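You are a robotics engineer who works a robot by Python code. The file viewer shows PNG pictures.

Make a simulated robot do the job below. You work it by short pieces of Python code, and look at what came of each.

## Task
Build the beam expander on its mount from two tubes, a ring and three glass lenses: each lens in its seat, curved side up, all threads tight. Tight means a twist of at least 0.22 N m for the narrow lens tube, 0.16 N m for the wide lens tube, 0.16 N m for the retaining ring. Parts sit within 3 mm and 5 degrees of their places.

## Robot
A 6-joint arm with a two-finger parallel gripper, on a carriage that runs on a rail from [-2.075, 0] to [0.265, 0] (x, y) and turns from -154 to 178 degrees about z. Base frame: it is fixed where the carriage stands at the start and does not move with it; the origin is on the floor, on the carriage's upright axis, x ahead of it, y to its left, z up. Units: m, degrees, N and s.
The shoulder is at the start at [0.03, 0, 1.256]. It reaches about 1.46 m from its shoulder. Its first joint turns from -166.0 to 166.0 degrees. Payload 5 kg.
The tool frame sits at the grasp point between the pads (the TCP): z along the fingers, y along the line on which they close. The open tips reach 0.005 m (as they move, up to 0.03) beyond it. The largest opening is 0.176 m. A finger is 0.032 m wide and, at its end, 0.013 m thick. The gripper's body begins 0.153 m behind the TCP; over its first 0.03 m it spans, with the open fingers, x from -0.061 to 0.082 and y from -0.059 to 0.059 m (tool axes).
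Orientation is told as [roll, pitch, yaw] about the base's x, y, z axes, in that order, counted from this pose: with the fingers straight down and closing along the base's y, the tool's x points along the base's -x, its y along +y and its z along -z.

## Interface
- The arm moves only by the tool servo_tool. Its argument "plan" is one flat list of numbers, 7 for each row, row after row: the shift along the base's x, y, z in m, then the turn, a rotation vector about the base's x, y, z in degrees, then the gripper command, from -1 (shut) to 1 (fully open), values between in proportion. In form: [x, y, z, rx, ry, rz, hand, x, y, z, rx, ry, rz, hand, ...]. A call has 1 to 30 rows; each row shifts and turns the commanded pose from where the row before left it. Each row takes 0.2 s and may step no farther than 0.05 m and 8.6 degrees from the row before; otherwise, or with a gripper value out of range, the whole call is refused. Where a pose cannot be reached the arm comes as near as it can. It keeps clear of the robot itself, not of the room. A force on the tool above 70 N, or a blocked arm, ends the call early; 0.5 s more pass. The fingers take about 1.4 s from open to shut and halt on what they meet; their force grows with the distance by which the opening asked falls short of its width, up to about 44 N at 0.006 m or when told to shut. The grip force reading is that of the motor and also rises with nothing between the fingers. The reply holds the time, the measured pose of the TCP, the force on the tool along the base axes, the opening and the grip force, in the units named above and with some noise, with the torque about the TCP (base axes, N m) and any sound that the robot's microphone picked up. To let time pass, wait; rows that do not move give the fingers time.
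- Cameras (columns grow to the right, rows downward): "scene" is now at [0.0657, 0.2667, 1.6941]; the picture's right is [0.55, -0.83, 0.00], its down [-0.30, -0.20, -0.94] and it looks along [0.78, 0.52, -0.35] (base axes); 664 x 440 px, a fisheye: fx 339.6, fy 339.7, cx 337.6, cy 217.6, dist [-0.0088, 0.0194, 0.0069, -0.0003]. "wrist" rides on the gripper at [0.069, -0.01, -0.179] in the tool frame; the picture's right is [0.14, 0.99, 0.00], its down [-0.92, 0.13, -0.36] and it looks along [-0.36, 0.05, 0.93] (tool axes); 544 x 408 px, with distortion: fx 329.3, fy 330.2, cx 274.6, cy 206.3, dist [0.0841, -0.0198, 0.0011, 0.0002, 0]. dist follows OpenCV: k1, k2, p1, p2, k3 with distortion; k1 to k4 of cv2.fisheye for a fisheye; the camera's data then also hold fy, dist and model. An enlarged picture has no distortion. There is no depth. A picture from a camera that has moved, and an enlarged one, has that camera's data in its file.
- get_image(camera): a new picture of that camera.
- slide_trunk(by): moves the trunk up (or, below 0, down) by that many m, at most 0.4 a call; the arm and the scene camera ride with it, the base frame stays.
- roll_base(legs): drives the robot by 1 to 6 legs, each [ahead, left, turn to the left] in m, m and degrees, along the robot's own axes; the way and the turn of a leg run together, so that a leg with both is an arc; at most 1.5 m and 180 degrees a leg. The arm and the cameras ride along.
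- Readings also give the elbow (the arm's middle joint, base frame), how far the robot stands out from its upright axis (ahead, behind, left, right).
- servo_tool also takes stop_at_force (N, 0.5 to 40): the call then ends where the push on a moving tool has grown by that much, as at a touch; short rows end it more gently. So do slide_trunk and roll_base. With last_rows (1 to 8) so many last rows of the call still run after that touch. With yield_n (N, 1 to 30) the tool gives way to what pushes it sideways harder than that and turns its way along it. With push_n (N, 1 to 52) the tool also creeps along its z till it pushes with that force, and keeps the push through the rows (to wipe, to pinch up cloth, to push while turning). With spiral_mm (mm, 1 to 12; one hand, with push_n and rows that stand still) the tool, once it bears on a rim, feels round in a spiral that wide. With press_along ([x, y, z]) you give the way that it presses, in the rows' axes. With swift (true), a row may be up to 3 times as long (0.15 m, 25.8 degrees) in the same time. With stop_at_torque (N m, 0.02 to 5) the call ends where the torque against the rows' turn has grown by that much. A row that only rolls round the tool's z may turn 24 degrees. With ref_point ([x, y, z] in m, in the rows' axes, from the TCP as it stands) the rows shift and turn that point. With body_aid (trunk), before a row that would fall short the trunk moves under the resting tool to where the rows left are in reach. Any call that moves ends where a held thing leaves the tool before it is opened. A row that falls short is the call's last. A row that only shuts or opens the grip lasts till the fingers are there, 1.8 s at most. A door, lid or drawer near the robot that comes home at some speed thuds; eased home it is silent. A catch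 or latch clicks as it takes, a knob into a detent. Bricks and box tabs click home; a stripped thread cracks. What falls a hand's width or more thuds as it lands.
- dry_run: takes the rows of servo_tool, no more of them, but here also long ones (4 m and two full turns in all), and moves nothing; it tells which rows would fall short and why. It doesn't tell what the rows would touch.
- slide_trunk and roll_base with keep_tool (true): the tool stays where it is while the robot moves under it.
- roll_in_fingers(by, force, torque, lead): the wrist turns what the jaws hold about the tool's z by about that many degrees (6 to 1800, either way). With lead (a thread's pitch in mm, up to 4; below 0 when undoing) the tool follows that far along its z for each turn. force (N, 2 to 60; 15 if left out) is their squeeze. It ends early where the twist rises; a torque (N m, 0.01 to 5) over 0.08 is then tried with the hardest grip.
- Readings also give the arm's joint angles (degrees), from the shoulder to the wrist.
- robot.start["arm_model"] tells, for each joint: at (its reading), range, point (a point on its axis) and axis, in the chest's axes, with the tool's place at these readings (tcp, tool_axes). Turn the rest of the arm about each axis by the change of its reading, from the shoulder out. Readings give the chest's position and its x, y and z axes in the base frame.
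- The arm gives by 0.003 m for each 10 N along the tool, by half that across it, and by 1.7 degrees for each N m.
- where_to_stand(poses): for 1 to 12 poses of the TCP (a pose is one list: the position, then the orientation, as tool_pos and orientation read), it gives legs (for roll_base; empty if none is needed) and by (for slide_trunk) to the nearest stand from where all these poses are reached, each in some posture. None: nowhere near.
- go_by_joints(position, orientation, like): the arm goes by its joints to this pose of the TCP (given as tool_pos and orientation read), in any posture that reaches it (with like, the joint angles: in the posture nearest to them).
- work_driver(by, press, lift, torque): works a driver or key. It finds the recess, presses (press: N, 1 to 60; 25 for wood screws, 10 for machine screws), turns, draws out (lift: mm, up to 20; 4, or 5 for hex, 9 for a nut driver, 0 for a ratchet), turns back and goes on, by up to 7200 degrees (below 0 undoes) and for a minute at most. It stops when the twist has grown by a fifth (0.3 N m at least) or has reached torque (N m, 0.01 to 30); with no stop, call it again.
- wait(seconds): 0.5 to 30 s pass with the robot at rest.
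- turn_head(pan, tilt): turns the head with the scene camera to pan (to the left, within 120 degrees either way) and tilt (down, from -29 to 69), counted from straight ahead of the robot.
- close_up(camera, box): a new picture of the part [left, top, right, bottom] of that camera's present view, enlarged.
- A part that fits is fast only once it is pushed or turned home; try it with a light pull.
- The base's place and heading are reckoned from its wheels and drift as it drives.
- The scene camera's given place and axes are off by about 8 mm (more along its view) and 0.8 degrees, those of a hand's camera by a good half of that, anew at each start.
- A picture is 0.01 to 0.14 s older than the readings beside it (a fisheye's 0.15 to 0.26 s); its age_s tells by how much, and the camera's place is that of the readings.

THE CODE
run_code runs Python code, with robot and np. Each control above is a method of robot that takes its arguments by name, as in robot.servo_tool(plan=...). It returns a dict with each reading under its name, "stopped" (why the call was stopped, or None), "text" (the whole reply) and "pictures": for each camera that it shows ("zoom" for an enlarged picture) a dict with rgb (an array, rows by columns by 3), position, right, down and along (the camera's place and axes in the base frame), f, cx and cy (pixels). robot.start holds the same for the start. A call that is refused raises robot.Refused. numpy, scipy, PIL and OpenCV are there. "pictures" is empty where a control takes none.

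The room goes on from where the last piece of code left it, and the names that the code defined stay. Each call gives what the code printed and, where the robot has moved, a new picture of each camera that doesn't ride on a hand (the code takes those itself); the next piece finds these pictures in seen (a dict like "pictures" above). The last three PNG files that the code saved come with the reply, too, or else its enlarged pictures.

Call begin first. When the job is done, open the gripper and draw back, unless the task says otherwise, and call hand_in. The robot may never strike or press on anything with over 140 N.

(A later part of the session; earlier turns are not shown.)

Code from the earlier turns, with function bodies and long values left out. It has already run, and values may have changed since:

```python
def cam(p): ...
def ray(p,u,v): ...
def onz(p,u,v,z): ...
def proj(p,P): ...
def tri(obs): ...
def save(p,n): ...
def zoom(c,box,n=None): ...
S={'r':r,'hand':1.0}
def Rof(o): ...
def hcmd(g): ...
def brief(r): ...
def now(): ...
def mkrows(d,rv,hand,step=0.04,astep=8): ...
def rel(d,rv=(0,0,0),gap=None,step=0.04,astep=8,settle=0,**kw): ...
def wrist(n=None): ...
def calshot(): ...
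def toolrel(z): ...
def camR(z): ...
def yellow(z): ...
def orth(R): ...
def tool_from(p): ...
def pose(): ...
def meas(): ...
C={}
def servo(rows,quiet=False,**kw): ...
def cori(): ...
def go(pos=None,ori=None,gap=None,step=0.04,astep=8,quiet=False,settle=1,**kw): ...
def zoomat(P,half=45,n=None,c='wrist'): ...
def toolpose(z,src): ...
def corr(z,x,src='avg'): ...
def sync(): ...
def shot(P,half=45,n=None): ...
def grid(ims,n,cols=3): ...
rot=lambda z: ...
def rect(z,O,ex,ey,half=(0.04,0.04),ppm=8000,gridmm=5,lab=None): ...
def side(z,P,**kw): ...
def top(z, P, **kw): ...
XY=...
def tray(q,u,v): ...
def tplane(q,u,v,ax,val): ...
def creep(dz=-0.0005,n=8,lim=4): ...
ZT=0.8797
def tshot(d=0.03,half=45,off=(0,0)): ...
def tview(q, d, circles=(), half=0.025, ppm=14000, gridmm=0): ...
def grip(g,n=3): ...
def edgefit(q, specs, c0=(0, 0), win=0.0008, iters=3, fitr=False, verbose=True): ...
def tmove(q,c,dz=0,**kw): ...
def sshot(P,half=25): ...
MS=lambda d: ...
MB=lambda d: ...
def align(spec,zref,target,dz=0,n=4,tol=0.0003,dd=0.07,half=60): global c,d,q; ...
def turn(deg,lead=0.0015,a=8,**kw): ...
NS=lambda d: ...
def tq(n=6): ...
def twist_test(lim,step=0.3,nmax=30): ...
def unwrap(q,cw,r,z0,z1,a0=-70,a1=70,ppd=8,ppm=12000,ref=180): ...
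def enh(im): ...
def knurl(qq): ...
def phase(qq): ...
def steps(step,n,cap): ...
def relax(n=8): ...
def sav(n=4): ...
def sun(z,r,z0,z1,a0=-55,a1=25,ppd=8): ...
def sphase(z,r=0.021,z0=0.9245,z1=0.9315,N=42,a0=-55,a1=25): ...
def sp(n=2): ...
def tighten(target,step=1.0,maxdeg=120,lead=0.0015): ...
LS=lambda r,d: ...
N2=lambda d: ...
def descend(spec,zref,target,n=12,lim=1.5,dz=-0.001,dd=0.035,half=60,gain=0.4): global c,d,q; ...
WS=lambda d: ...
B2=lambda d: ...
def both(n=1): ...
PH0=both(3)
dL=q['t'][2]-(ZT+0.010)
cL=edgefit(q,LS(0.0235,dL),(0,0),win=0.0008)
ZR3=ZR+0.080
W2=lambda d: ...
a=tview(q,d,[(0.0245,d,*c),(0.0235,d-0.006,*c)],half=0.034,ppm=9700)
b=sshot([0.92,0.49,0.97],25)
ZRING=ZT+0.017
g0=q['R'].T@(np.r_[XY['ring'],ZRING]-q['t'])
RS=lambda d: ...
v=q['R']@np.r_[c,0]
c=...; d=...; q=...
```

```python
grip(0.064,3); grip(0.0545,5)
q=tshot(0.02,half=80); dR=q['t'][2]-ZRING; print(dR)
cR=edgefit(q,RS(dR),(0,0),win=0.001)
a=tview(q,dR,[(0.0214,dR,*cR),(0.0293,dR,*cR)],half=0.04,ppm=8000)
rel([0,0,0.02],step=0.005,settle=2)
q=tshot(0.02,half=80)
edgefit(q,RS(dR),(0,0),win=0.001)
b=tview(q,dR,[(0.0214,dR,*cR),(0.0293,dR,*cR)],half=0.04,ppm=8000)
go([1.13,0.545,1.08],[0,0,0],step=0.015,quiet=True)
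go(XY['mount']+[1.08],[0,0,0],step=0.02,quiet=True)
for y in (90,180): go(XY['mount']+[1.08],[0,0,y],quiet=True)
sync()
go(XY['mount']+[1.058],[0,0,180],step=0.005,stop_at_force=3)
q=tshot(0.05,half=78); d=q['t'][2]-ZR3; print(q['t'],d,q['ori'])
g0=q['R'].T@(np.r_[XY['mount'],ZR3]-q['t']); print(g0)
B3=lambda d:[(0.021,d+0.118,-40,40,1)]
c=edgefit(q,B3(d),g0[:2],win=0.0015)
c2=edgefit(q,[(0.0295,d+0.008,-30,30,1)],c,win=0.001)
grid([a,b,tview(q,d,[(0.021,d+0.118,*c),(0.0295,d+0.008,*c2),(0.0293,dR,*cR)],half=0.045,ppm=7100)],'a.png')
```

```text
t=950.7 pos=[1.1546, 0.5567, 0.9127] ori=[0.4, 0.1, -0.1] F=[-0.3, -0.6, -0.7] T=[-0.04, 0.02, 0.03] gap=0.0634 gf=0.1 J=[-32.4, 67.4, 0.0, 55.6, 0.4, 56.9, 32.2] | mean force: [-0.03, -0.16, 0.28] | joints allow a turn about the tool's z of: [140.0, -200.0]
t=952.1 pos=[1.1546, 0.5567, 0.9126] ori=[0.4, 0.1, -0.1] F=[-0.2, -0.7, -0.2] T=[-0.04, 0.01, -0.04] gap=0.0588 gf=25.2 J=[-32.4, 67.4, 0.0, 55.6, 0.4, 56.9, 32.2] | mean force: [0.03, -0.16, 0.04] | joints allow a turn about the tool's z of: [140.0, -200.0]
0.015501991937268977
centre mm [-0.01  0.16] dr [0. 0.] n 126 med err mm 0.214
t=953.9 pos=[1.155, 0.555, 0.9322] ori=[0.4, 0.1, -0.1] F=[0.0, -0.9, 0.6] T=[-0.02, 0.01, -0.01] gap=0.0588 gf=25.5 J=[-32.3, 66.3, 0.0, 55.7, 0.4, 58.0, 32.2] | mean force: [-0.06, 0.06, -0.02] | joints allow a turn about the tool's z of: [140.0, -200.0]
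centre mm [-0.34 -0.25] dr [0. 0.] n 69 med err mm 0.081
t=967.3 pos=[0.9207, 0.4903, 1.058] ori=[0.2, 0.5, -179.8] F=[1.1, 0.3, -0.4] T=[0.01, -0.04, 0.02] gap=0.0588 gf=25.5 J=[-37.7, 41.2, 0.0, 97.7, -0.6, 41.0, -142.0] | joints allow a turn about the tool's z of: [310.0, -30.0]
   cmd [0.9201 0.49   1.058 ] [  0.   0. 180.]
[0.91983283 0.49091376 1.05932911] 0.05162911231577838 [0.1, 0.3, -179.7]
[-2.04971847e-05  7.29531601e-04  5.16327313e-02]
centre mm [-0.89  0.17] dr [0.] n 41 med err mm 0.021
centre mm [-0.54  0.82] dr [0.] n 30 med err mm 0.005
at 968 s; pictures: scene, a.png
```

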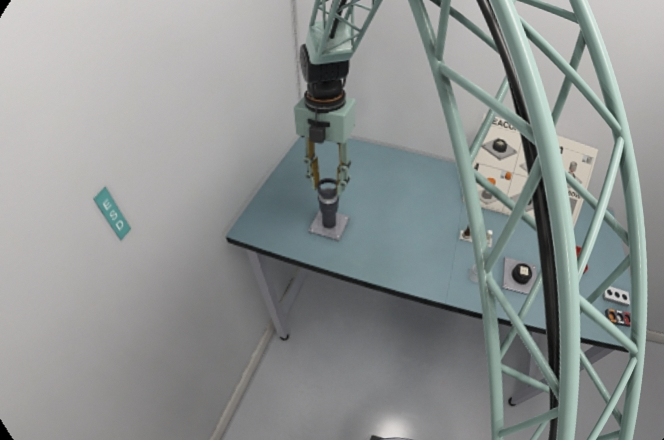

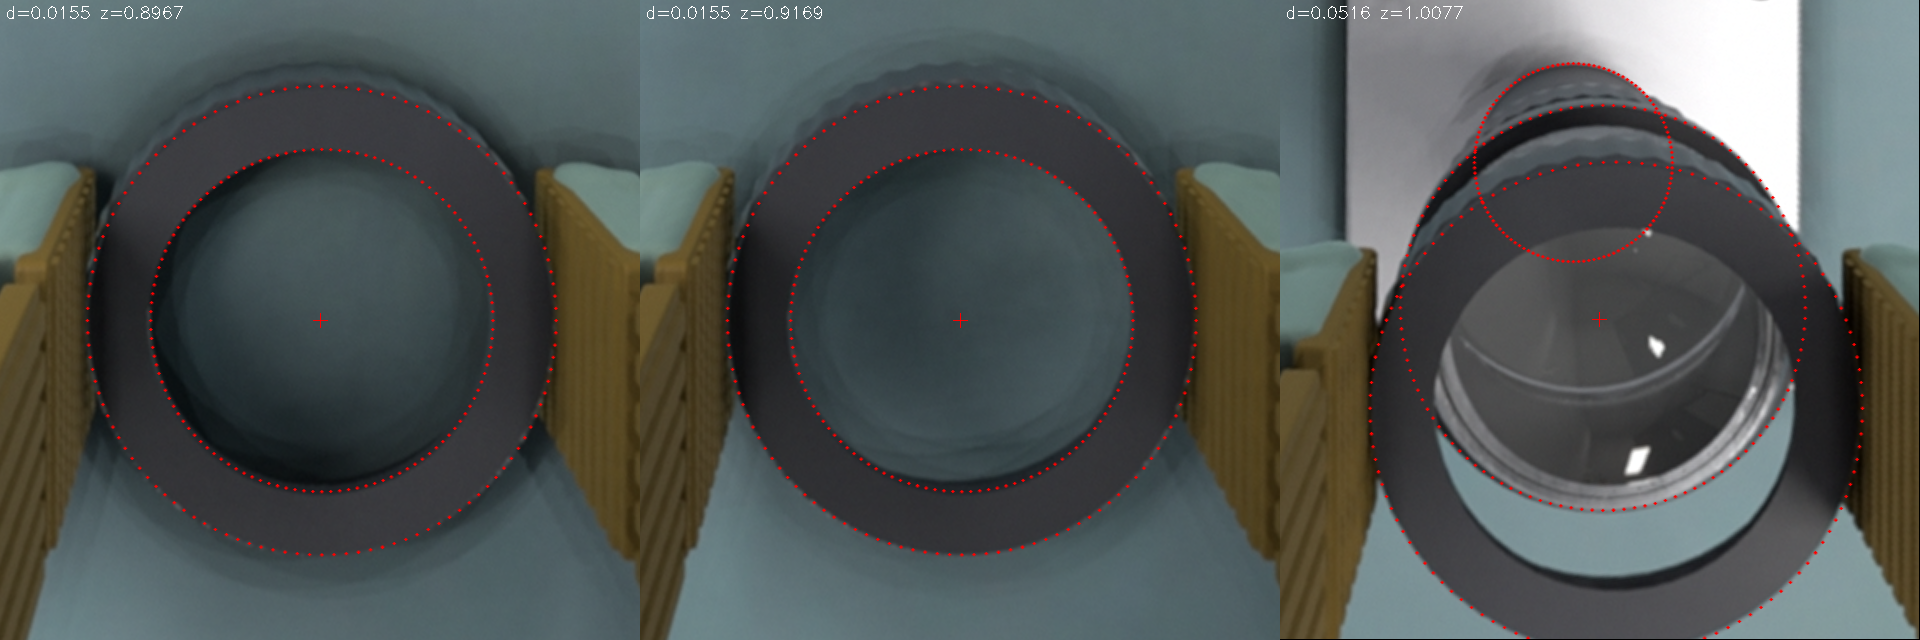

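```python
e=(c-c2)/0.110
rv=np.degrees(q['R']@np.array([-e[1],e[0],0])); print(rv)
v=q['R']@np.r_[(c2-cR)*0.8,0]
rel([v[0],v[1],-0.004],rv,settle=2,quiet=True)
q=tshot(0.05,half=78); d=q['t'][2]-ZR3; print(q['t'],d,q['ori'])
c=edgefit(q,B3(d),(0,0),win=0.0018)
c2=edgefit(q,[(0.0295,d+0.008,-30,30,1)],c,win=0.0012)
cR=np.array([0.0,0.0]); tgt=cR+(c-c2); print('target',tgt)
descend(B3,ZR3,tgt,n=5,dz=-0.002,dd=0.05,half=78,lim=1.0)
c2=edgefit(q,[(0.0295,d+0.008,-30,30,1)],(0,0),win=0.001)
save(tview(q,d,[(0.021,d+0.118,*c),(0.0295,d+0.008,*c2),(0.0293,dR,*cR)],half=0.045,ppm=9000),'a.png')
```

```text
[0.33532168 0.18259043 0.00119782]
[0.91875494 0.49041398 1.054505  ] 0.04680500341552585 [-0.2, 0.1, -179.8]
centre mm [0.62 1.05] dr [0.] n 41 med err mm 0.035
centre mm [0.67 0.79] dr [0.] n 28 med err mm 0.002
target [-4.79700262e-05  2.58321338e-04]
0 [0.9183 0.491  1.0516] err [0.79 0.71] F [-0.06, -0.06, -0.61] 0.0588 None
1 [0.9198 0.4906 1.0499] err [0.67 0.72] F [0.21, -0.08, -0.49] 0.0588 None
2 [0.9198 0.4893 1.0486] err [ 0.26 -0.3 ] F [0.06, -0.34, -0.46] 0.0588 None
3 [0.9202 0.4891 1.0464] err [-1.04 -0.92] F [0.0, -0.2, -0.17] 0.0588 None
4 [0.9208 0.4897 1.0442] err [-0.74  0.05] F [-0.15, -0.25, -0.34] 0.0588 None
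centre mm [-0.72 -0.01] dr [0.] n 29 med err mm 0.003
at 977 s; pictures: scene, a.png
```

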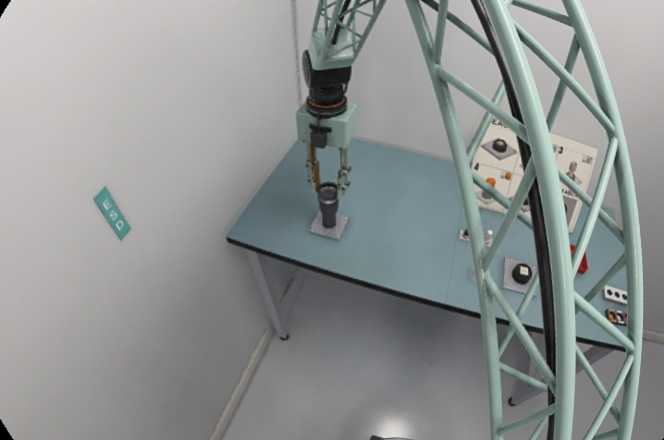

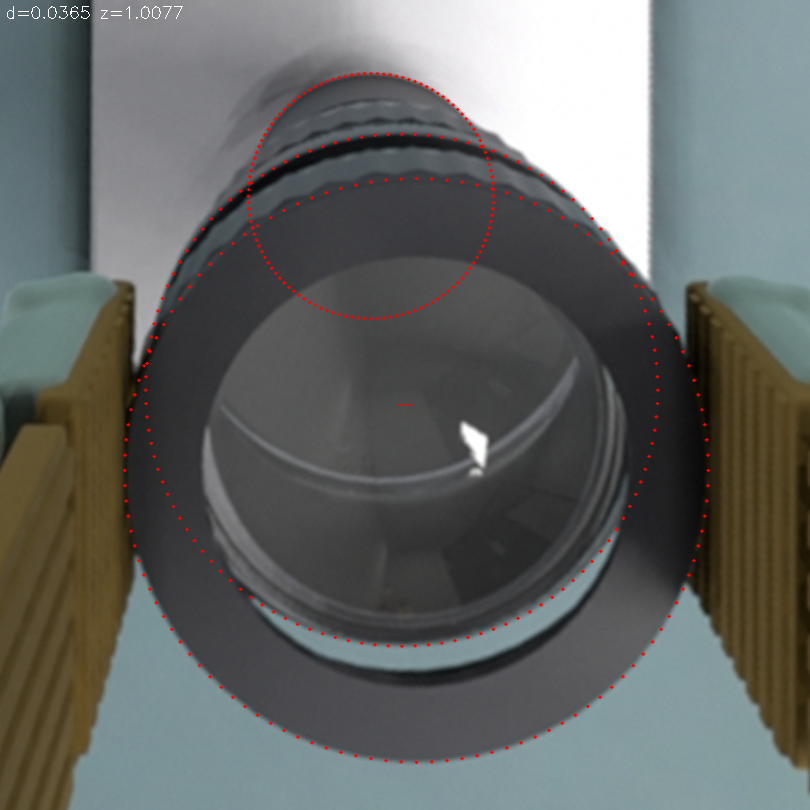

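```python
descend(B3,ZR3,tgt,n=13,dz=-0.001,dd=0.05,half=78,lim=1.5,gain=0.3)
grid([tview(q,dR,[(0.021,d+0.118,*c),(0.0293,dR,*cR)],half=0.045,ppm=7400),sshot([0.92,0.49,0.99],28)],'a.png',2)
```

```text
0 [0.9211 0.4901 1.0429] err [-0.75  0.04] F [-0.17, 0.33, -0.09] 0.0588 None
1 [0.9194 0.4889 1.0421] err [ 0.2  -0.35] F [-0.32, 0.07, -0.75] 0.0588 None
2 [0.9205 0.4901 1.0407] err [-0.75 -0.01] F [0.1, -0.11, -0.03] 0.0588 None
3 [0.9192 0.4899 1.0403] err [0.02 0.23] F [-0.38, 0.16, -0.63] 0.0588 None
4 [0.9204 0.4896 1.0388] err [0.04 0.19] F [0.07, 0.28, -0.16] 0.0588 None
5 [0.919  0.4895 1.0382] err [-0.02  0.19] F [0.03, 0.29, -0.38] 0.0588 None
6 [0.9201 0.4907 1.0371] err [-0.1   0.21] F [-0.39, -0.04, -0.43] 0.0588 None
7 [0.9194 0.4888 1.0363] err [-0.05 -0.06] F [-0.29, -0.07, 0.21] 0.0588 None
8 [0.9194 0.4888 1.0363] err [-0.04  0.07] F [-1.02, 2.73, 2.36] 0.0588 None
at 991 s; pictures: scene, a.png
```

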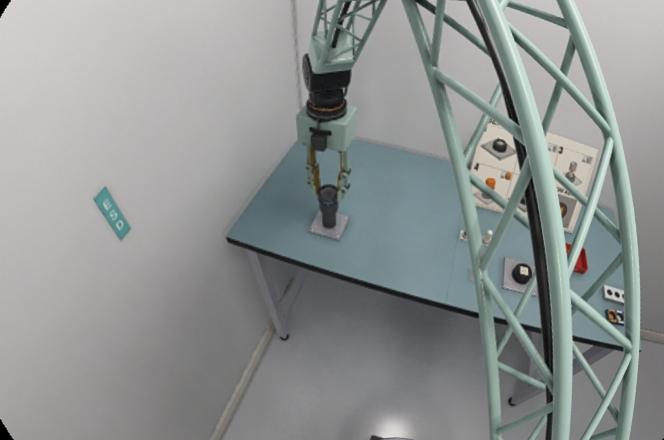

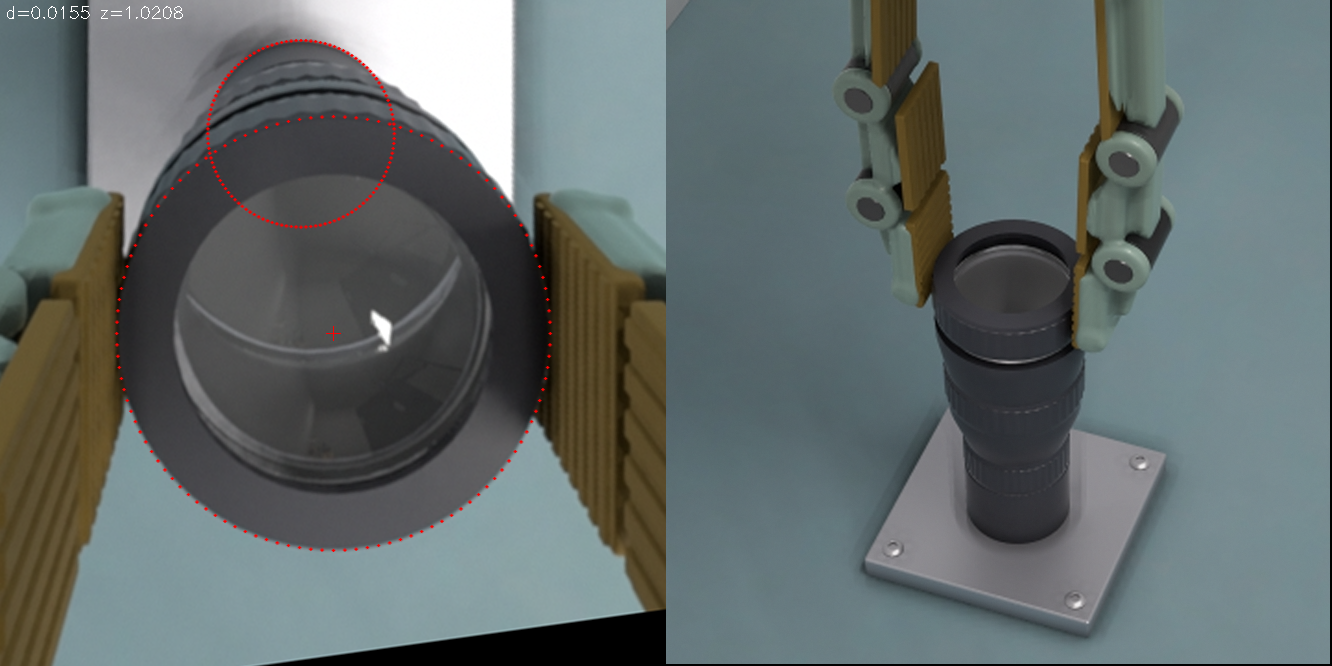

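```python
print('start',both(2))
for i in range(4):
    r=turn(74,stop_at_torque=0.12); print(both(2))
    if r['stopped']: break
```

```text
start (-1.53, 2.79, 16.37)
t=994.1 pos=[0.9205, 0.4882, 1.0358] ori=[0.0, -0.2, 106.2] F=[-0.9, 4.2, 2.7] T=[0.03, 0.02, 0.02] gap=0.0588 gf=25.0 J=[-37.4, 42.5, 0.0, 98.3, 0.2, 39.0, -69.0] | mean force: [-1.41, 3.36, 2.66] | joints allow a turn about the tool's z of: [240.0, -100.0]
(-1.74, 2.84, 16.43)
t=996.8 pos=[0.9206, 0.4902, 1.0351] ori=[-0.1, -0.6, 31.9] F=[3.0, 3.3, -1.2] T=[0.01, -0.12, 0.01] gap=0.0588 gf=25.2 J=[-37.5, 42.4, 0.0, 98.5, -0.2, 38.6, 5.6] | mean force: [2.1, 2.96, -0.25] | joints allow a turn about the tool's z of: [160.0, -170.0]
(-1.85, 2.51, 16.0)
t=999.5 pos=[0.9208, 0.4902, 1.0348] ori=[-0.1, 0.1, -41.9] F=[-2.3, 4.4, 0.7] T=[-0.01, 0.0, 0.03] gap=0.0588 gf=25.1 J=[-37.4, 42.6, 0.0, 98.0, 0.1, 39.4, 79.1] | mean force: [-1.78, 3.99, 0.32] | joints allow a turn about the tool's z of: [90.0, -250.0]
(-1.66, 2.67, 16.33)
t=1002.2 pos=[0.9202, 0.4898, 1.0348] ori=[-0.3, 0.4, -115.8] F=[2.4, 4.6, -2.6] T=[0.05, -0.06, -0.02] gap=0.0588 gf=24.6 J=[-37.3, 42.5, 0.0, 98.4, 0.6, 38.9, 152.6] | mean force: [1.72, 4.53, -2.63] | joints allow a turn about the tool's z of: [20.0, -320.0]
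(-1.67, 2.64, 16.58)
at 1002 s; pictures: scene, 1795_zoom.png, 1797_zoom.png, 1798_zoom.png
```

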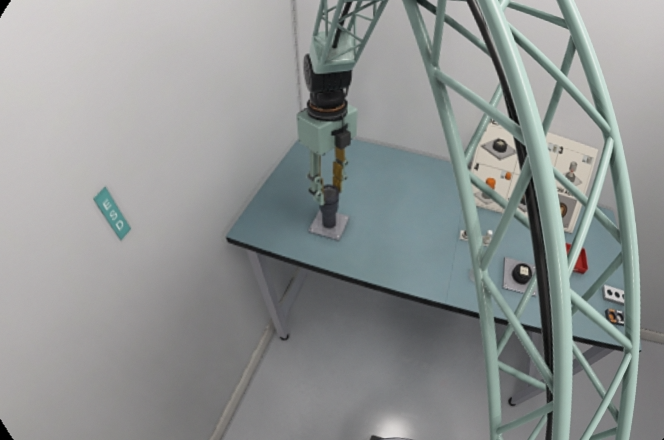

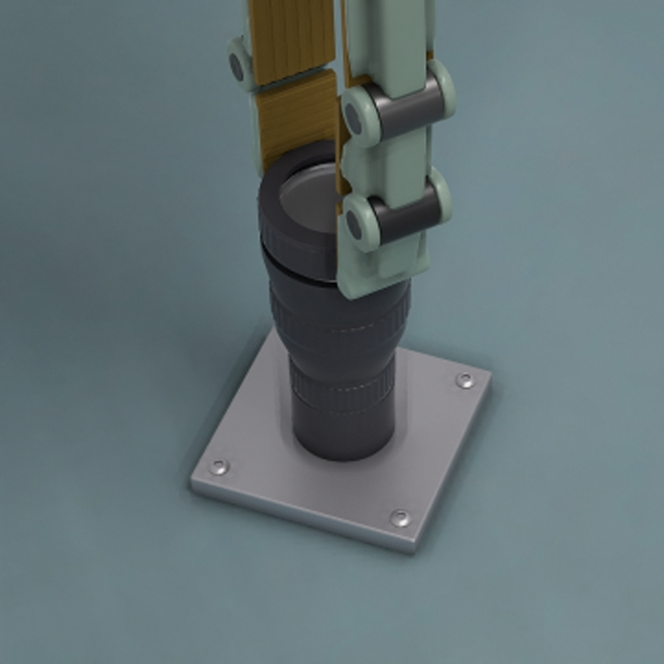

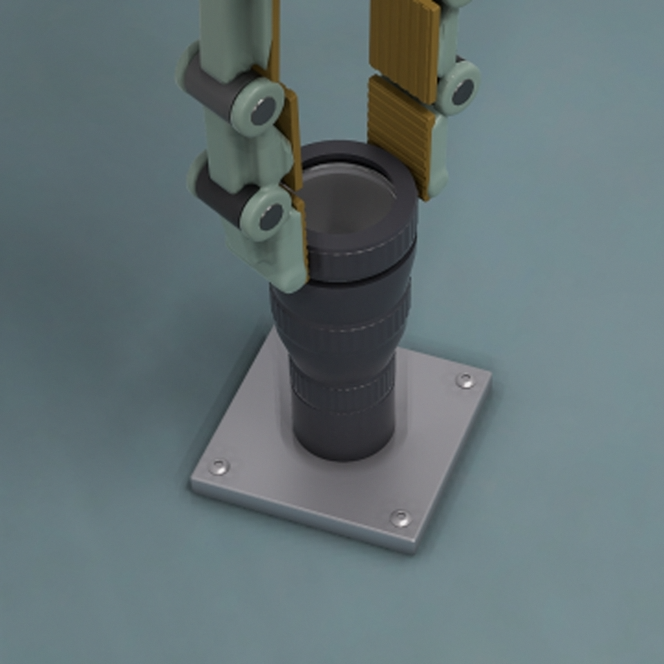

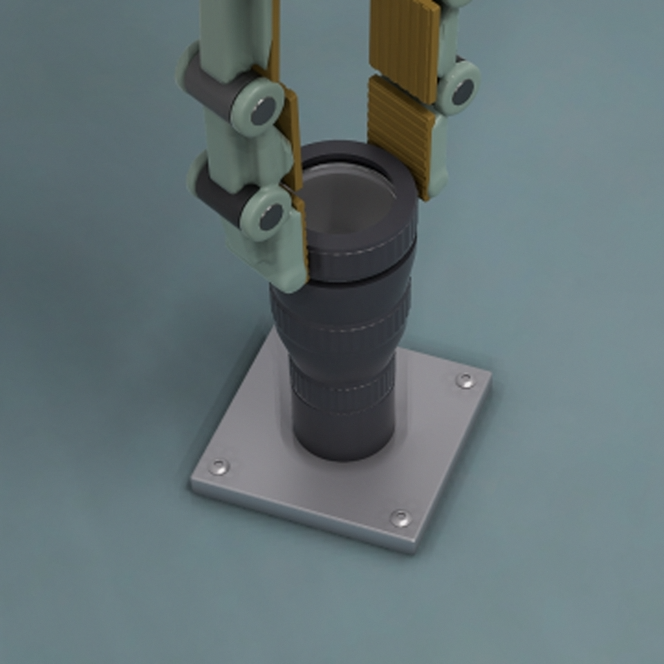

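```python
def rewind(deg=296):
    grip(0.073,3)
    rel([0,0,0],[0,0,deg],astep=15,settle=1,quiet=True)
def recentre(ztop):
    global q,c,d
    for i in range(3):
        q=tshot(0.02,half=80); d=q['t'][2]-ztop
        c=edgefit(q,[(0.0214,d,-180,180,0)],(0,0),win=0.0015,verbose=False); print('  centre',(c*1000).round(2),q['t'].round(4),q['ori'])
        if np.linalg.norm(c)<0.0007: break
        tmove(q,c*0.7,quiet=True)
TOT=296
rewind(); rel([0,0.0006,0],quiet=True); recentre(1.0195)
save(tview(q,d,[(0.0214,d,*c),(0.0293,d,*c)],half=0.04,ppm=9000),'a.png')
grip(0.064,2); grip(0.055,4)
for i in range(4):
    r=turn(74,stop_at_torque=0.10); print(both(1))
    if r['stopped']: break
    TOT+=74
print(TOT)
```

```text
t=1003.8 pos=[0.9201, 0.4899, 1.0348] ori=[-0.3, 0.4, -116.0] F=[0.6, 0.1, 0.1] T=[-0.02, -0.03, -0.01] gap=0.0729 gf=0.0 J=[-37.3, 42.5, 0.0, 98.3, 0.6, 38.9, 152.8] | mean force: [0.07, 0.32, -0.27] | joints allow a turn about the tool's z of: [20.0, -320.0]
  centre [ 0.03 -0.84] [0.9192 0.4892 1.0343] [-0.1, -0.1, -179.7]
  centre [-0.71  0.61] [0.9193 0.4901 1.0348] [-0.1, -0.1, -179.7]
  centre [ 0.18 -0.03] [0.9187 0.4902 1.0354] [-0.1, -0.1, -179.7]
t=1012.4 pos=[0.9189, 0.4898, 1.0346] ori=[-0.1, -0.1, -179.7] F=[-1.1, 0.3, 0.1] T=[0.02, 0.0, -0.04] gap=0.0641 gf=0.1 J=[-37.4, 42.6, 0.0, 98.2, 0.1, 39.2, -143.1] | mean force: [0.05, -0.14, 0.0] | joints allow a turn about the tool's z of: [310.0, -30.0]
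t=1013.6 pos=[0.9189, 0.4898, 1.0347] ori=[-0.1, -0.1, -179.7] F=[0.4, -1.0, 0.0] T=[-0.03, -0.01, -0.01] gap=0.0592 gf=24.3 J=[-37.4, 42.6, 0.0, 98.2, 0.1, 39.2, -143.1] | mean force: [-0.09, 0.19, -0.13] | joints allow a turn about the tool's z of: [310.0, -30.0]
t=1016.3 pos=[0.9193, 0.4902, 1.0344] ori=[0.0, -0.1, 106.3] F=[-1.6, 3.5, 0.7] T=[0.01, 0.02, 0.06] gap=0.0592 gf=24.9 J=[-37.4, 42.6, 0.0, 98.2, 0.2, 39.0, -68.9] | mean force: [-0.99, 2.73, -0.22] | joints allow a turn about the tool's z of: [240.0, -100.0]
(-1.54, 3.08, 16.86)
t=1019.0 pos=[0.9203, 0.4912, 1.0332] ori=[-0.1, -0.3, 32.5] F=[1.1, -0.1, -2.3] T=[-0.02, -0.02, -0.03] gap=0.0592 gf=24.0 J=[-37.5, 42.6, 0.0, 98.4, -0.3, 38.8, 5.3] | mean force: [0.58, -0.1, -2.31] | joints allow a turn about the tool's z of: [160.0, -170.0]
(-1.88, 2.51, 16.34)
t=1021.7 pos=[0.9203, 0.4908, 1.0329] ori=[-0.2, -0.3, -41.9] F=[4.4, -2.8, 1.4] T=[-0.01, -0.15, -0.01] gap=0.0592 gf=24.8 J=[-37.6, 42.7, 0.0, 98.1, -0.6, 39.3, 80.0] | mean force: [3.99, -1.87, -0.21] | joints allow a turn about the tool's z of: [90.0, -250.0]
(-1.94, 2.15, 15.79)
t=1024.4 pos=[0.9199, 0.4906, 1.0347] ori=[-0.1, -0.3, -116.0] F=[0.7, -3.2, -0.5] T=[-0.04, -0.03, -0.02] gap=0.0592 gf=24.4 J=[-37.5, 42.8, 0.0, 97.9, -0.1, 39.6, 153.5] | mean force: [1.05, -3.04, 0.06] | joints allow a turn about the tool's z of: [20.0, -320.0]
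(-1.67, 2.61, 16.04)
592
at 1024 s; pictures: scene, a.png
```

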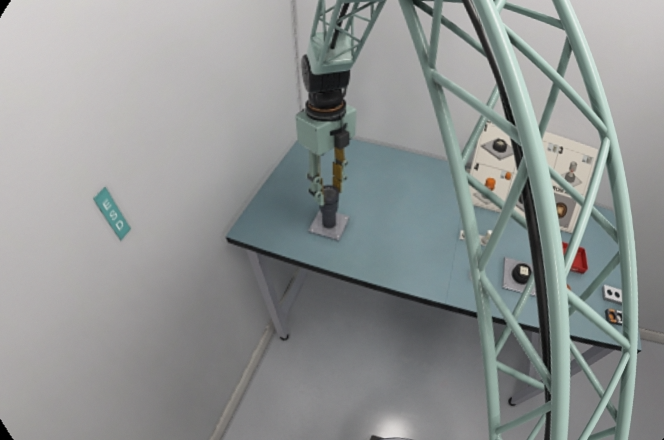

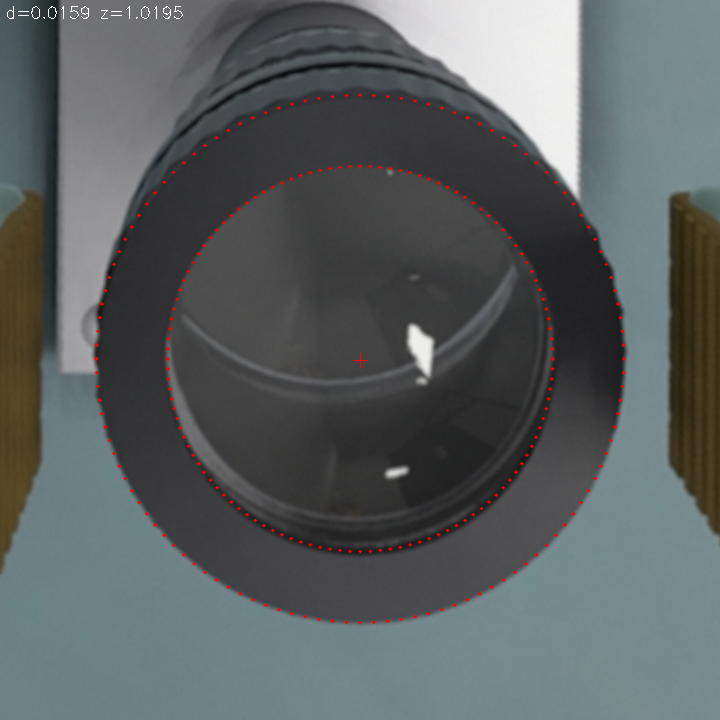

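```python
rewind(); recentre(1.0182)
grip(0.064,2); grip(0.055,4)
for i in range(4):
    r=turn(74,a=4,stop_at_torque=0.10); print(both(1))
    if r['stopped']: break
    TOT+=74
print(TOT)
```

```text
t=1025.4 pos=[0.9195, 0.4909, 1.0354] ori=[-0.4, 0.0, -115.9] F=[0.1, 0.6, 0.5] T=[0.0, -0.01, 0.01] gap=0.0728 gf=0.2 J=[-37.4, 42.7, 0.0, 98.0, 0.6, 39.5, 152.8] | mean force: [0.23, -0.93, -1.66] | joints allow a turn about the tool's z of: [20.0, -320.0]
  centre [0.12 0.24] [0.9187 0.4902 1.035 ] [-0.5, 0.0, -179.6]
t=1031.3 pos=[0.9189, 0.49, 1.0355] ori=[-0.5, 0.0, -179.6] F=[-0.2, -0.5, -0.2] T=[-0.03, 0.02, 0.03] gap=0.0644 gf=0.5 J=[-37.3, 42.5, 0.0, 98.4, 0.7, 38.9, -143.6] | mean force: [0.24, -0.14, -0.16] | joints allow a turn about the tool's z of: [310.0, -30.0]
t=1032.7 pos=[0.9188, 0.49, 1.0354] ori=[-0.2, 0.1, -179.6] F=[-0.9, 0.6, -0.3] T=[0.09, 0.01, 0.03] gap=0.0589 gf=23.4 J=[-37.4, 42.5, 0.0, 98.4, 0.2, 38.9, -143.2] | mean force: [-0.57, 0.07, -0.09] | joints allow a turn about the tool's z of: [310.0, -30.0]
t=1037.6 pos=[0.919, 0.4906, 1.0351] ori=[-0.4, 0.2, 106.7] F=[-0.2, -0.2, 0.2] T=[0.02, -0.02, -0.03] gap=0.0589 gf=23.3 J=[-37.6, 42.5, 0.0, 98.4, -0.3, 38.8, -68.8] | mean force: [0.14, -0.16, 0.16] | joints allow a turn about the tool's z of: [240.0, -100.0]
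(-1.7, 2.91, 16.29)
t=1042.1 pos=[0.9211, 0.491, 1.035] ori=[-0.5, -0.1, 32.3] F=[2.2, -0.4, -4.3] T=[0.01, 0.01, 0.05] gap=0.0589 gf=22.9 J=[-37.6, 42.6, 0.0, 98.2, -0.6, 39.1, 5.9] | mean force: [2.87, 0.79, -3.02] | joints allow a turn about the tool's z of: [160.0, -170.0]
(-2.01, 2.3, 16.33)
t=1046.6 pos=[0.921, 0.4906, 1.0349] ori=[-0.2, -0.4, -41.2] F=[4.9, -2.1, -3.8] T=[-0.03, -0.02, 0.02] gap=0.0589 gf=23.5 J=[-37.7, 42.7, 0.0, 98.1, -0.7, 39.3, 79.5] | mean force: [3.81, -1.93, -3.05] | joints allow a turn about the tool's z of: [90.0, -250.0]
(-2.16, 2.36, 15.69)
t=1051.1 pos=[0.9209, 0.4905, 1.0346] ori=[-0.2, -0.4, -115.3] F=[1.0, -3.0, 0.3] T=[-0.19, -0.02, 0.02] gap=0.0589 gf=23.2 J=[-37.5, 42.8, 0.0, 97.8, 0.0, 39.8, 152.8] | mean force: [0.07, -2.79, -0.07] | joints allow a turn about the tool's z of: [20.0, -320.0]
(-1.68, 2.58, 15.92)
888
at 1051 s; pictures: scene, 1835_zoom.png, 1837_zoom.png, 1839_zoom.png
```

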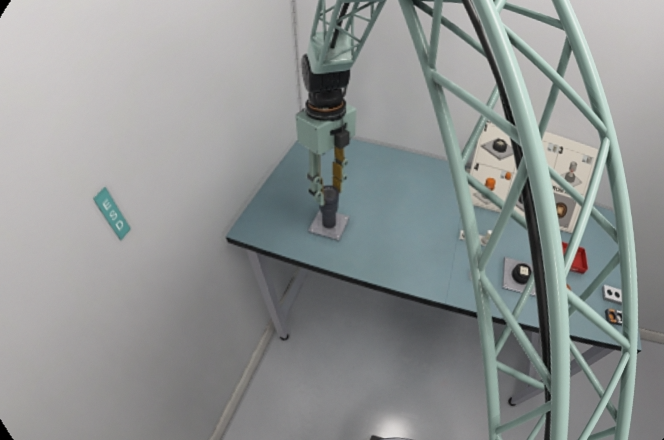

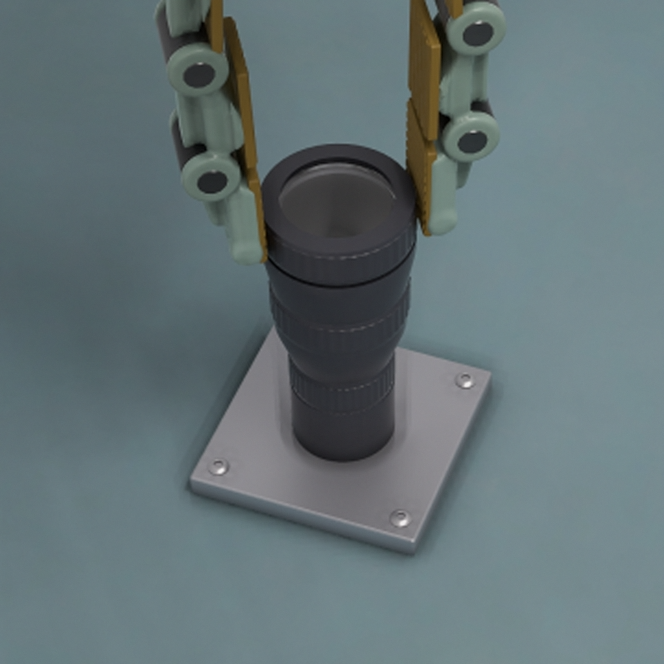

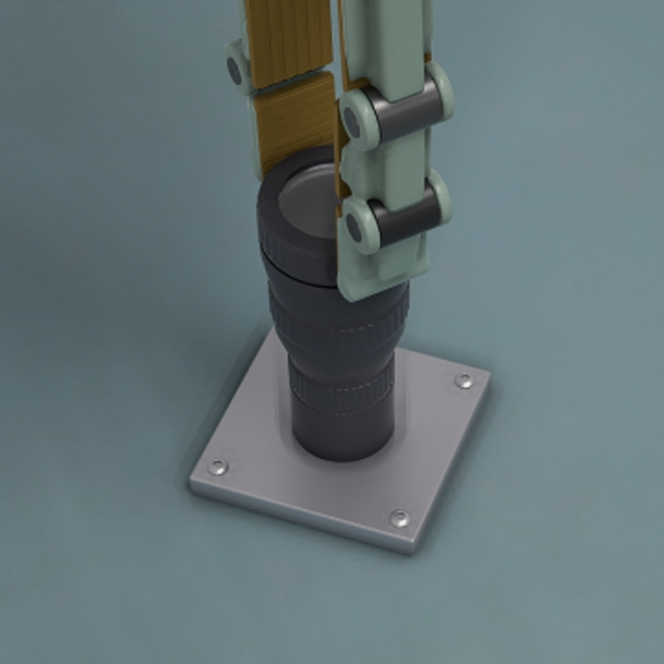

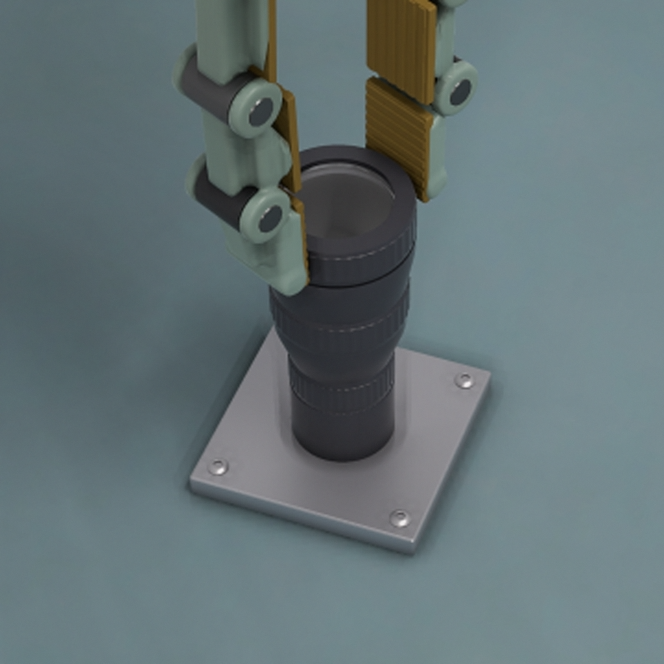

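```python
rewind(); rel([0,0,-0.0015],quiet=True); recentre(1.0172)
grip(0.064,2); grip(0.055,4)
o=tighten(0.12,step=2.0,maxdeg=260)
print(both(1))
```

```text
t=1052.8 pos=[0.9206, 0.4907, 1.0349] ori=[-0.6, 0.0, -115.2] F=[0.3, 0.5, -0.5] T=[-0.01, 0.0, -0.02] gap=0.0731 gf=0.0 J=[-37.3, 42.8, 0.0, 97.8, 0.7, 39.8, 152.0] | mean force: [0.2, -0.5, -0.88] | joints allow a turn about the tool's z of: [20.0, -320.0]
  centre [0.18 0.23] [0.9196 0.4905 1.0336] [-0.1, 0.1, -179.5]
t=1058.9 pos=[0.9203, 0.4904, 1.0331] ori=[-0.1, 0.1, -179.5] F=[0.0, -0.4, -0.2] T=[0.03, -0.01, 0.02] gap=0.0638 gf=0.1 J=[-37.5, 42.6, 0.0, 98.3, 0.0, 38.9, -143.1] | mean force: [-0.24, -0.27, -0.09] | joints allow a turn about the tool's z of: [310.0, -30.0]
t=1060.1 pos=[0.9202, 0.4903, 1.0331] ori=[0.0, 0.2, -179.5] F=[0.7, -3.6, 0.6] T=[-0.07, -0.01, -0.02] gap=0.0586 gf=20.7 J=[-37.5, 42.6, 0.0, 98.3, -0.1, 39.0, -142.9] | mean force: [0.37, -1.26, 0.06] | joints allow a turn about the tool's z of: [310.0, -30.0]
[179 0.01] [177 0.02] [175 0.02] [173 0.01] [171 0.04] [169 0.02] [167 0.01] [165 0.03] [163 0.00] [161 0.02] [159 0.01] [157 0.06] [155 0.01] [153 -0.01] [151 0.00] [149 0.00] [147 0.04] [145 0.05] [143 0.06] [141 0.01] [139 0.00] [137 0.02] [135 0.02] [133 0.03] [131 0.00] [129 -0.02] [127 0.01] [125 0.07] [122 -0.01] [121 0.02] [119 0.02] [117 0.04] [115 0.00] [113 0.01] [111 0.05] [109 0.02] [107 0.06] [105 0.04] [103 0.07] [101 0.01] [99 0.04] [97 0.01] [95 0.01] [93 0.05] [91 0.02] [89 0.02] [87 0.00] [85 0.06] [83 0.05] [81 0.01] [79 0.03] [77 0.04] [75 0.05] [73 -0.01] [71 0.04] [69 0.03] [67 0.01] [65 0.01] [63 0.00] [61 0.05] [59 -0.02] [57 0.01] [55 0.04] [53 0.06] [51 0.03] [49 -0.01] [47 0.02] [45 0.06] [42 0.01] [41 0.07] [39 0.05] [37 0.04] [35 0.01] [33 0.03] [31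 0.03] [29 0.01] [27 0.00] [24 0.06] [23 0.02] [21 0.01] [19 0.01] [17 0.06] [15 0.08] [13 0.07] [11 0.14] [9 0.14] [7 0.12] [5 0.15]
last five mean 0.124
t=1099.0 pos=[0.9206, 0.4903, 1.0324] ori=[-0.2, -0.1, 4.9] F=[-0.1, -3.1, 0.1] T=[0.0, -0.02, 0.15] gap=0.0586 gf=19.7 J=[-37.5, 42.7, 0.0, 98.1, -0.3, 39.1, 32.9] | joints allow a turn about the tool's z of: [140.0, -200.0]
(-1.71, 2.44, 16.34)
at 1099 s; pictures: scene, 1846_zoom.png, 1937_zoom.png
```

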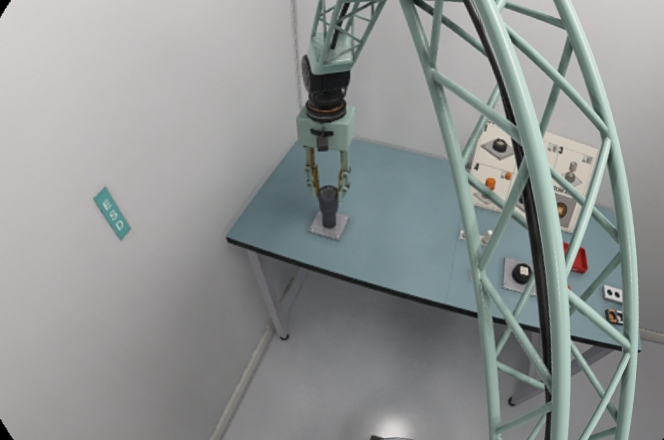

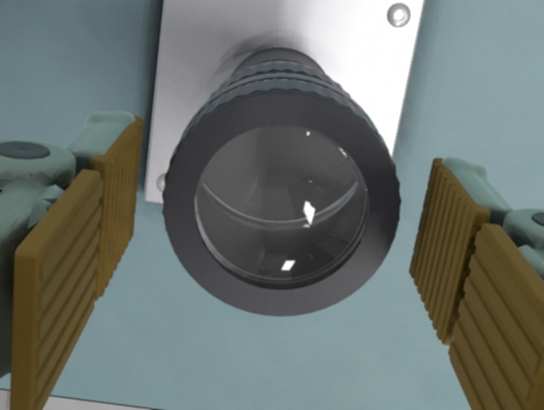

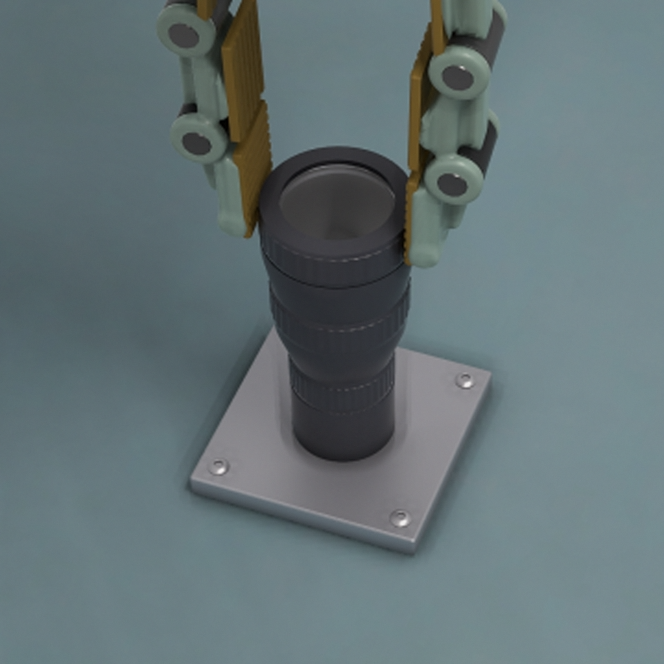

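```python
def three(n=1):
    z=sav(n)
    return [float(sphase(z,r=r_,z0=z_,z1=z_+0.0025,N=44,a0=-18,a1=30)[0]) for r_,z_ in ((0.021,0.934),(0.027,0.974),(0.0298,1.0135))]
out=[]
for i in range(40):
    r=servo([[0,0,-0.0015*1.5/360,0,0,-1.5,S['hand']]],quiet=True); out.append(r['ft_torque'][2])
    ex=[k for k in r if 'sound' in k or 'hear' in k or 'micro' in k]
    print(r['time_s'],r['orientation'][2],r['ft_torque'][2],three(),[r[k] for k in ex])
    if (len(out)>=4 and np.mean(out[-4:])>=0.25) or out[-1]>0.36 or r['stopped']: break
grip(0.073,3); print(three(3))
```

```text
1099.4 3.6 0.18 [-2.96, 1.63, 2.94] []
1099.9 1.9 0.22 [-2.62, 1.67, 1.76] []
1100.3 0.7 0.19 [-1.94, 2.24, 1.41] []
1101.1 -1.1 0.13 [-3.32, 1.18, -1.78] []
1101.6 -2.3 0.23 [-3.43, 1.03, -1.96] []
1102.0 -4.1 0.24 [-3.56, 0.83, -3.07] []
1102.4 -5.1 0.23 [-3.87, 0.5, 3.61] []
1102.8 -6.7 0.29 [-3.77, 0.48, 2.89] []
1103.2 -8.3 0.25 [2.87, -1.0, 0.67] []
t=1104.9 pos=[0.9204, 0.4904, 1.0333] ori=[0.0, 0.0, -8.9] F=[0.8, -0.9, 0.1] T=[-0.01, -0.05, -0.01] gap=0.0726 gf=0.1 J=[-37.5, 42.7, 0.0, 98.0, -0.1, 39.4, 46.5] | mean force: [-0.06, -0.1, -0.94] | joints allow a turn about the tool's z of: [120.0, -220.0]
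[3.1, -0.82, -0.26]
at 1105 s; pictures: scene, 1958_zoom.png, 1959_zoom.png, 1960_zoom.png
```

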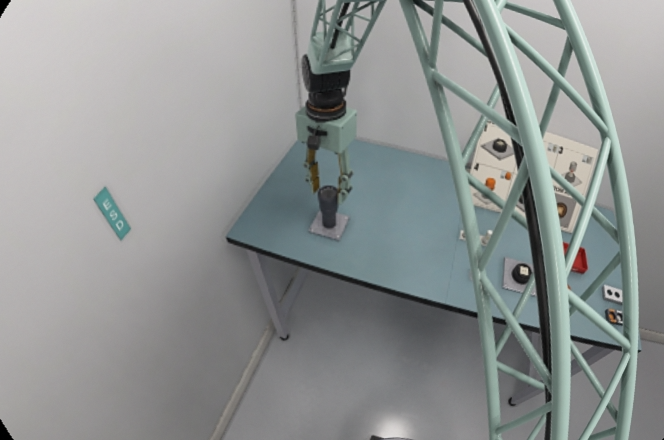

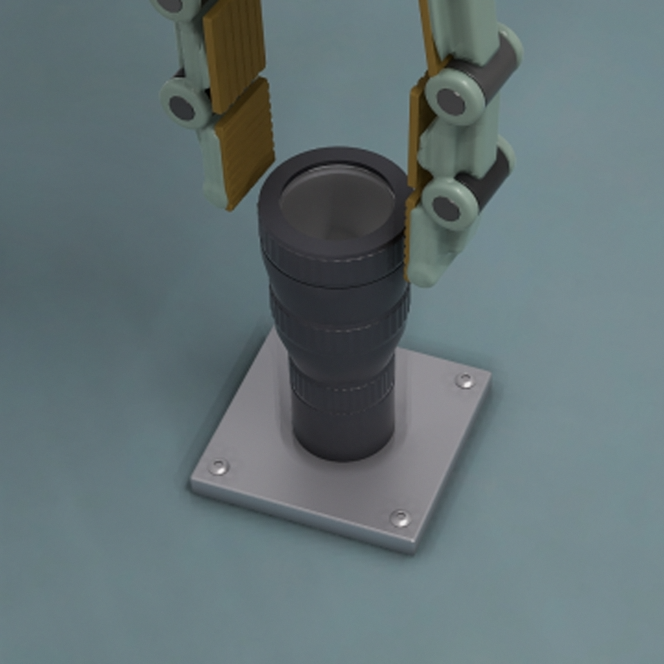

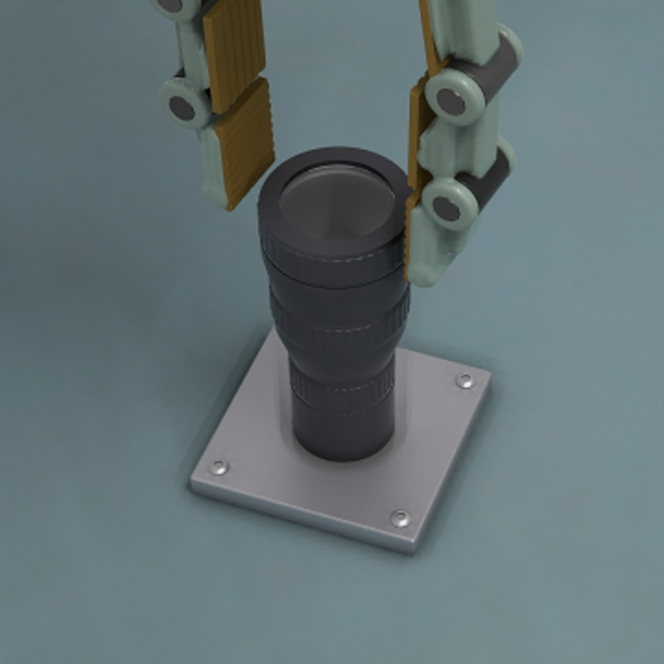

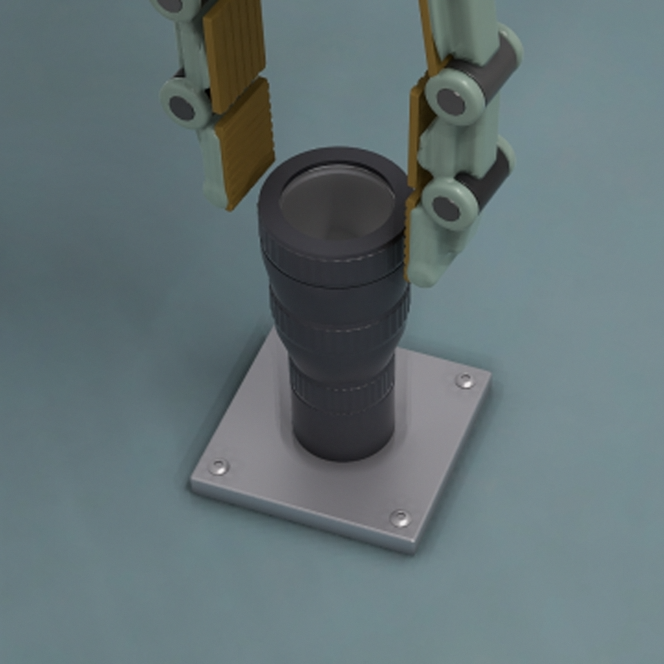

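```python
rel([0,0,0.06],step=0.012,quiet=True); sync()
go([0.80,0.44,1.10],[0,0,0],gap=0.12,quiet=True)
go([0.72,0.47,1.08],[0,0,90],quiet=True); sync()
print(robot.dry_run(plan=[0,0,0,0,-35,0,0, 0,0,0,0,-35,0,0, -0.02,0,-0.22,0,0,0,0])['text'])
print(robot.dry_run(plan=[0,0,0,0,-70,0,0, 0,0,0,0,70,0,0])['text'])
```

```text
would fall short: row 1, 2, 3 (row 1: the arm would meet the robot's body; short by 0.0 m and 19.0 degrees; another posture of the arm reaches the last pose; with body_aid the robot looks for a place from which the rows are in reach)
would fall short: row 1, 2 (row 1: the arm would meet the robot's body; short by 0.0 m and 55.0 degrees; another posture of the arm reaches the last pose; with body_aid the robot looks for a place from which the rows are in reach)
at 1112 s; pictures: scene
```

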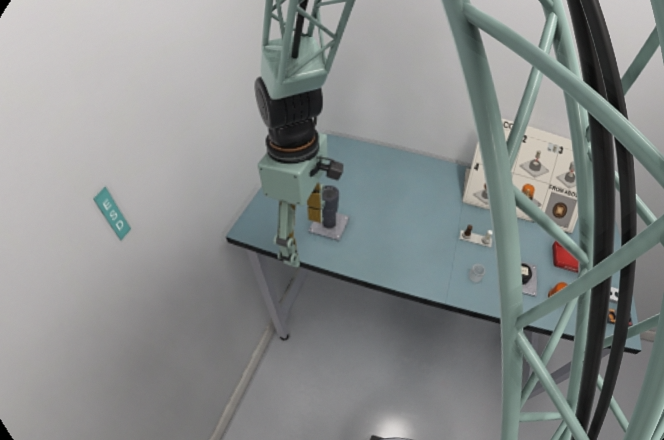

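```python
for dx,dy,dz in ((-0.02,-0.03,-0.08),(-0.02,-0.03,-0.11),(-0.02,0.0,-0.1),(-0.02,-0.03,-0.04)):
    print(dx,dy,dz,robot.dry_run(plan=[dx,dy,dz,0,0,0,0, 0,0,0,0,-35,0,0, 0,0,0,0,-35,0,0, 0,0,-0.22-dz,0,0,0,0, 0,0,0.22+dz,0,0,0,0, 0,0,0,0,70,0,0])['text'])
```

```text
-0.02 -0.03 -0.08 every row is in reach
-0.02 -0.03 -0.11 every row is in reach
-0.02 0.0 -0.1 every row is in reach
-0.02 -0.03 -0.04 every row is in reach
at 1112 s; pictures: scene
```

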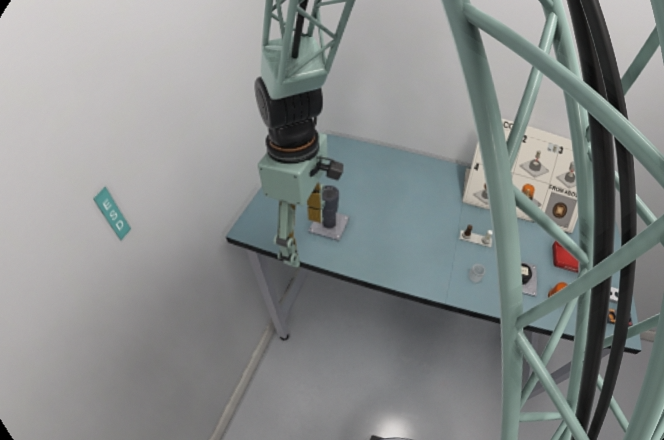

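```python
rel([-0.02,-0.03,-0.08],step=0.02,quiet=True)
rel([0,0,0],[0,-70,0],astep=5)
rel([0,0,0],gap=0.176,settle=3,quiet=True)
sync()
JV={}
for name,zj in (('ring',0.9997),('wide',0.9597),('narrow',0.9197)):
    rel([0,0,zj-0.072-C['p'][2]],step=0.02,stop_at_force=10); sync()
    ss=[shot(XY['mount']+[zj],half=34) for i in range(4)]
    z=dict(ss[0]); z['rgb']=np.mean([s['rgb'] for s in ss],0).astype(np.uint8); JV[name]=z
    print(name,z['position'].round(4),z['f'])
    if name=='wide': FULL=shot(XY['mount']+[0.955],half=80)
grid([side(JV[k],XY['mount']+[zj],half=(0.036,0.011),ppm=20000,gridmm=0) for k,zj in (('ring',0.9997),('wide',0.9597),('narrow',0.9197))],'a.png',1)
save(side(FULL,XY['mount']+[0.95],half=(0.055,0.08),ppm=6000,gridmm=10),'b.png')
```

```text
t=1116.9 pos=[0.6993, 0.4401, 0.9991] ori=[-70.2, 0.0, 90.3] F=[-0.3, 0.2, 0.0] T=[-0.01, -0.04, -0.04] gap=0.1203 gf=0.0 J=[-76.5, 57.3, 0.0, 142.9, -109.7, 75.9, 110.0] | joints allow a turn about the tool's z of: [60.0, -280.0]
t=1122.3 pos=[0.701, 0.4394, 0.9269] ori=[-70.3, 0.1, 90.3] F=[0.7, 0.3, 0.1] T=[0.01, -0.06, 0.0] gap=0.1757 gf=0.0 J=[-76.4, 65.5, 0.0, 139.5, -110.8, 77.8, 114.7] | joints allow a turn about the tool's z of: [50.0, -280.0]
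ring [0.5339 0.3712 0.9998] 2008.2
t=1126.9 pos=[0.7007, 0.4401, 0.8868] ori=[-70.3, 0.1, 90.3] F=[0.4, 0.1, 0.3] T=[0.02, -0.05, 0.0] gap=0.1757 gf=0.2 J=[-76.5, 69.7, 0.0, 137.2, -111.1, 78.5, 116.6] | joints allow a turn about the tool's z of: [50.0, -290.0]
wide [0.5338 0.3714 0.9601] 2008.2
t=1131.9 pos=[0.7001, 0.4393, 0.8452] ori=[-70.3, 0.2, 90.3] F=[0.1, 0.8, 0.1] T=[-0.02, -0.01, -0.03] gap=0.1757 gf=0.1 J=[-76.5, 74.0, 0.0, 134.6, -111.4, 79.1, 118.1] | joints allow a turn about the tool's z of: [50.0, -290.0]
narrow [0.5334 0.3711 0.9183] 2008.2
at 1134 s; pictures: scene, a.png, b.png
```

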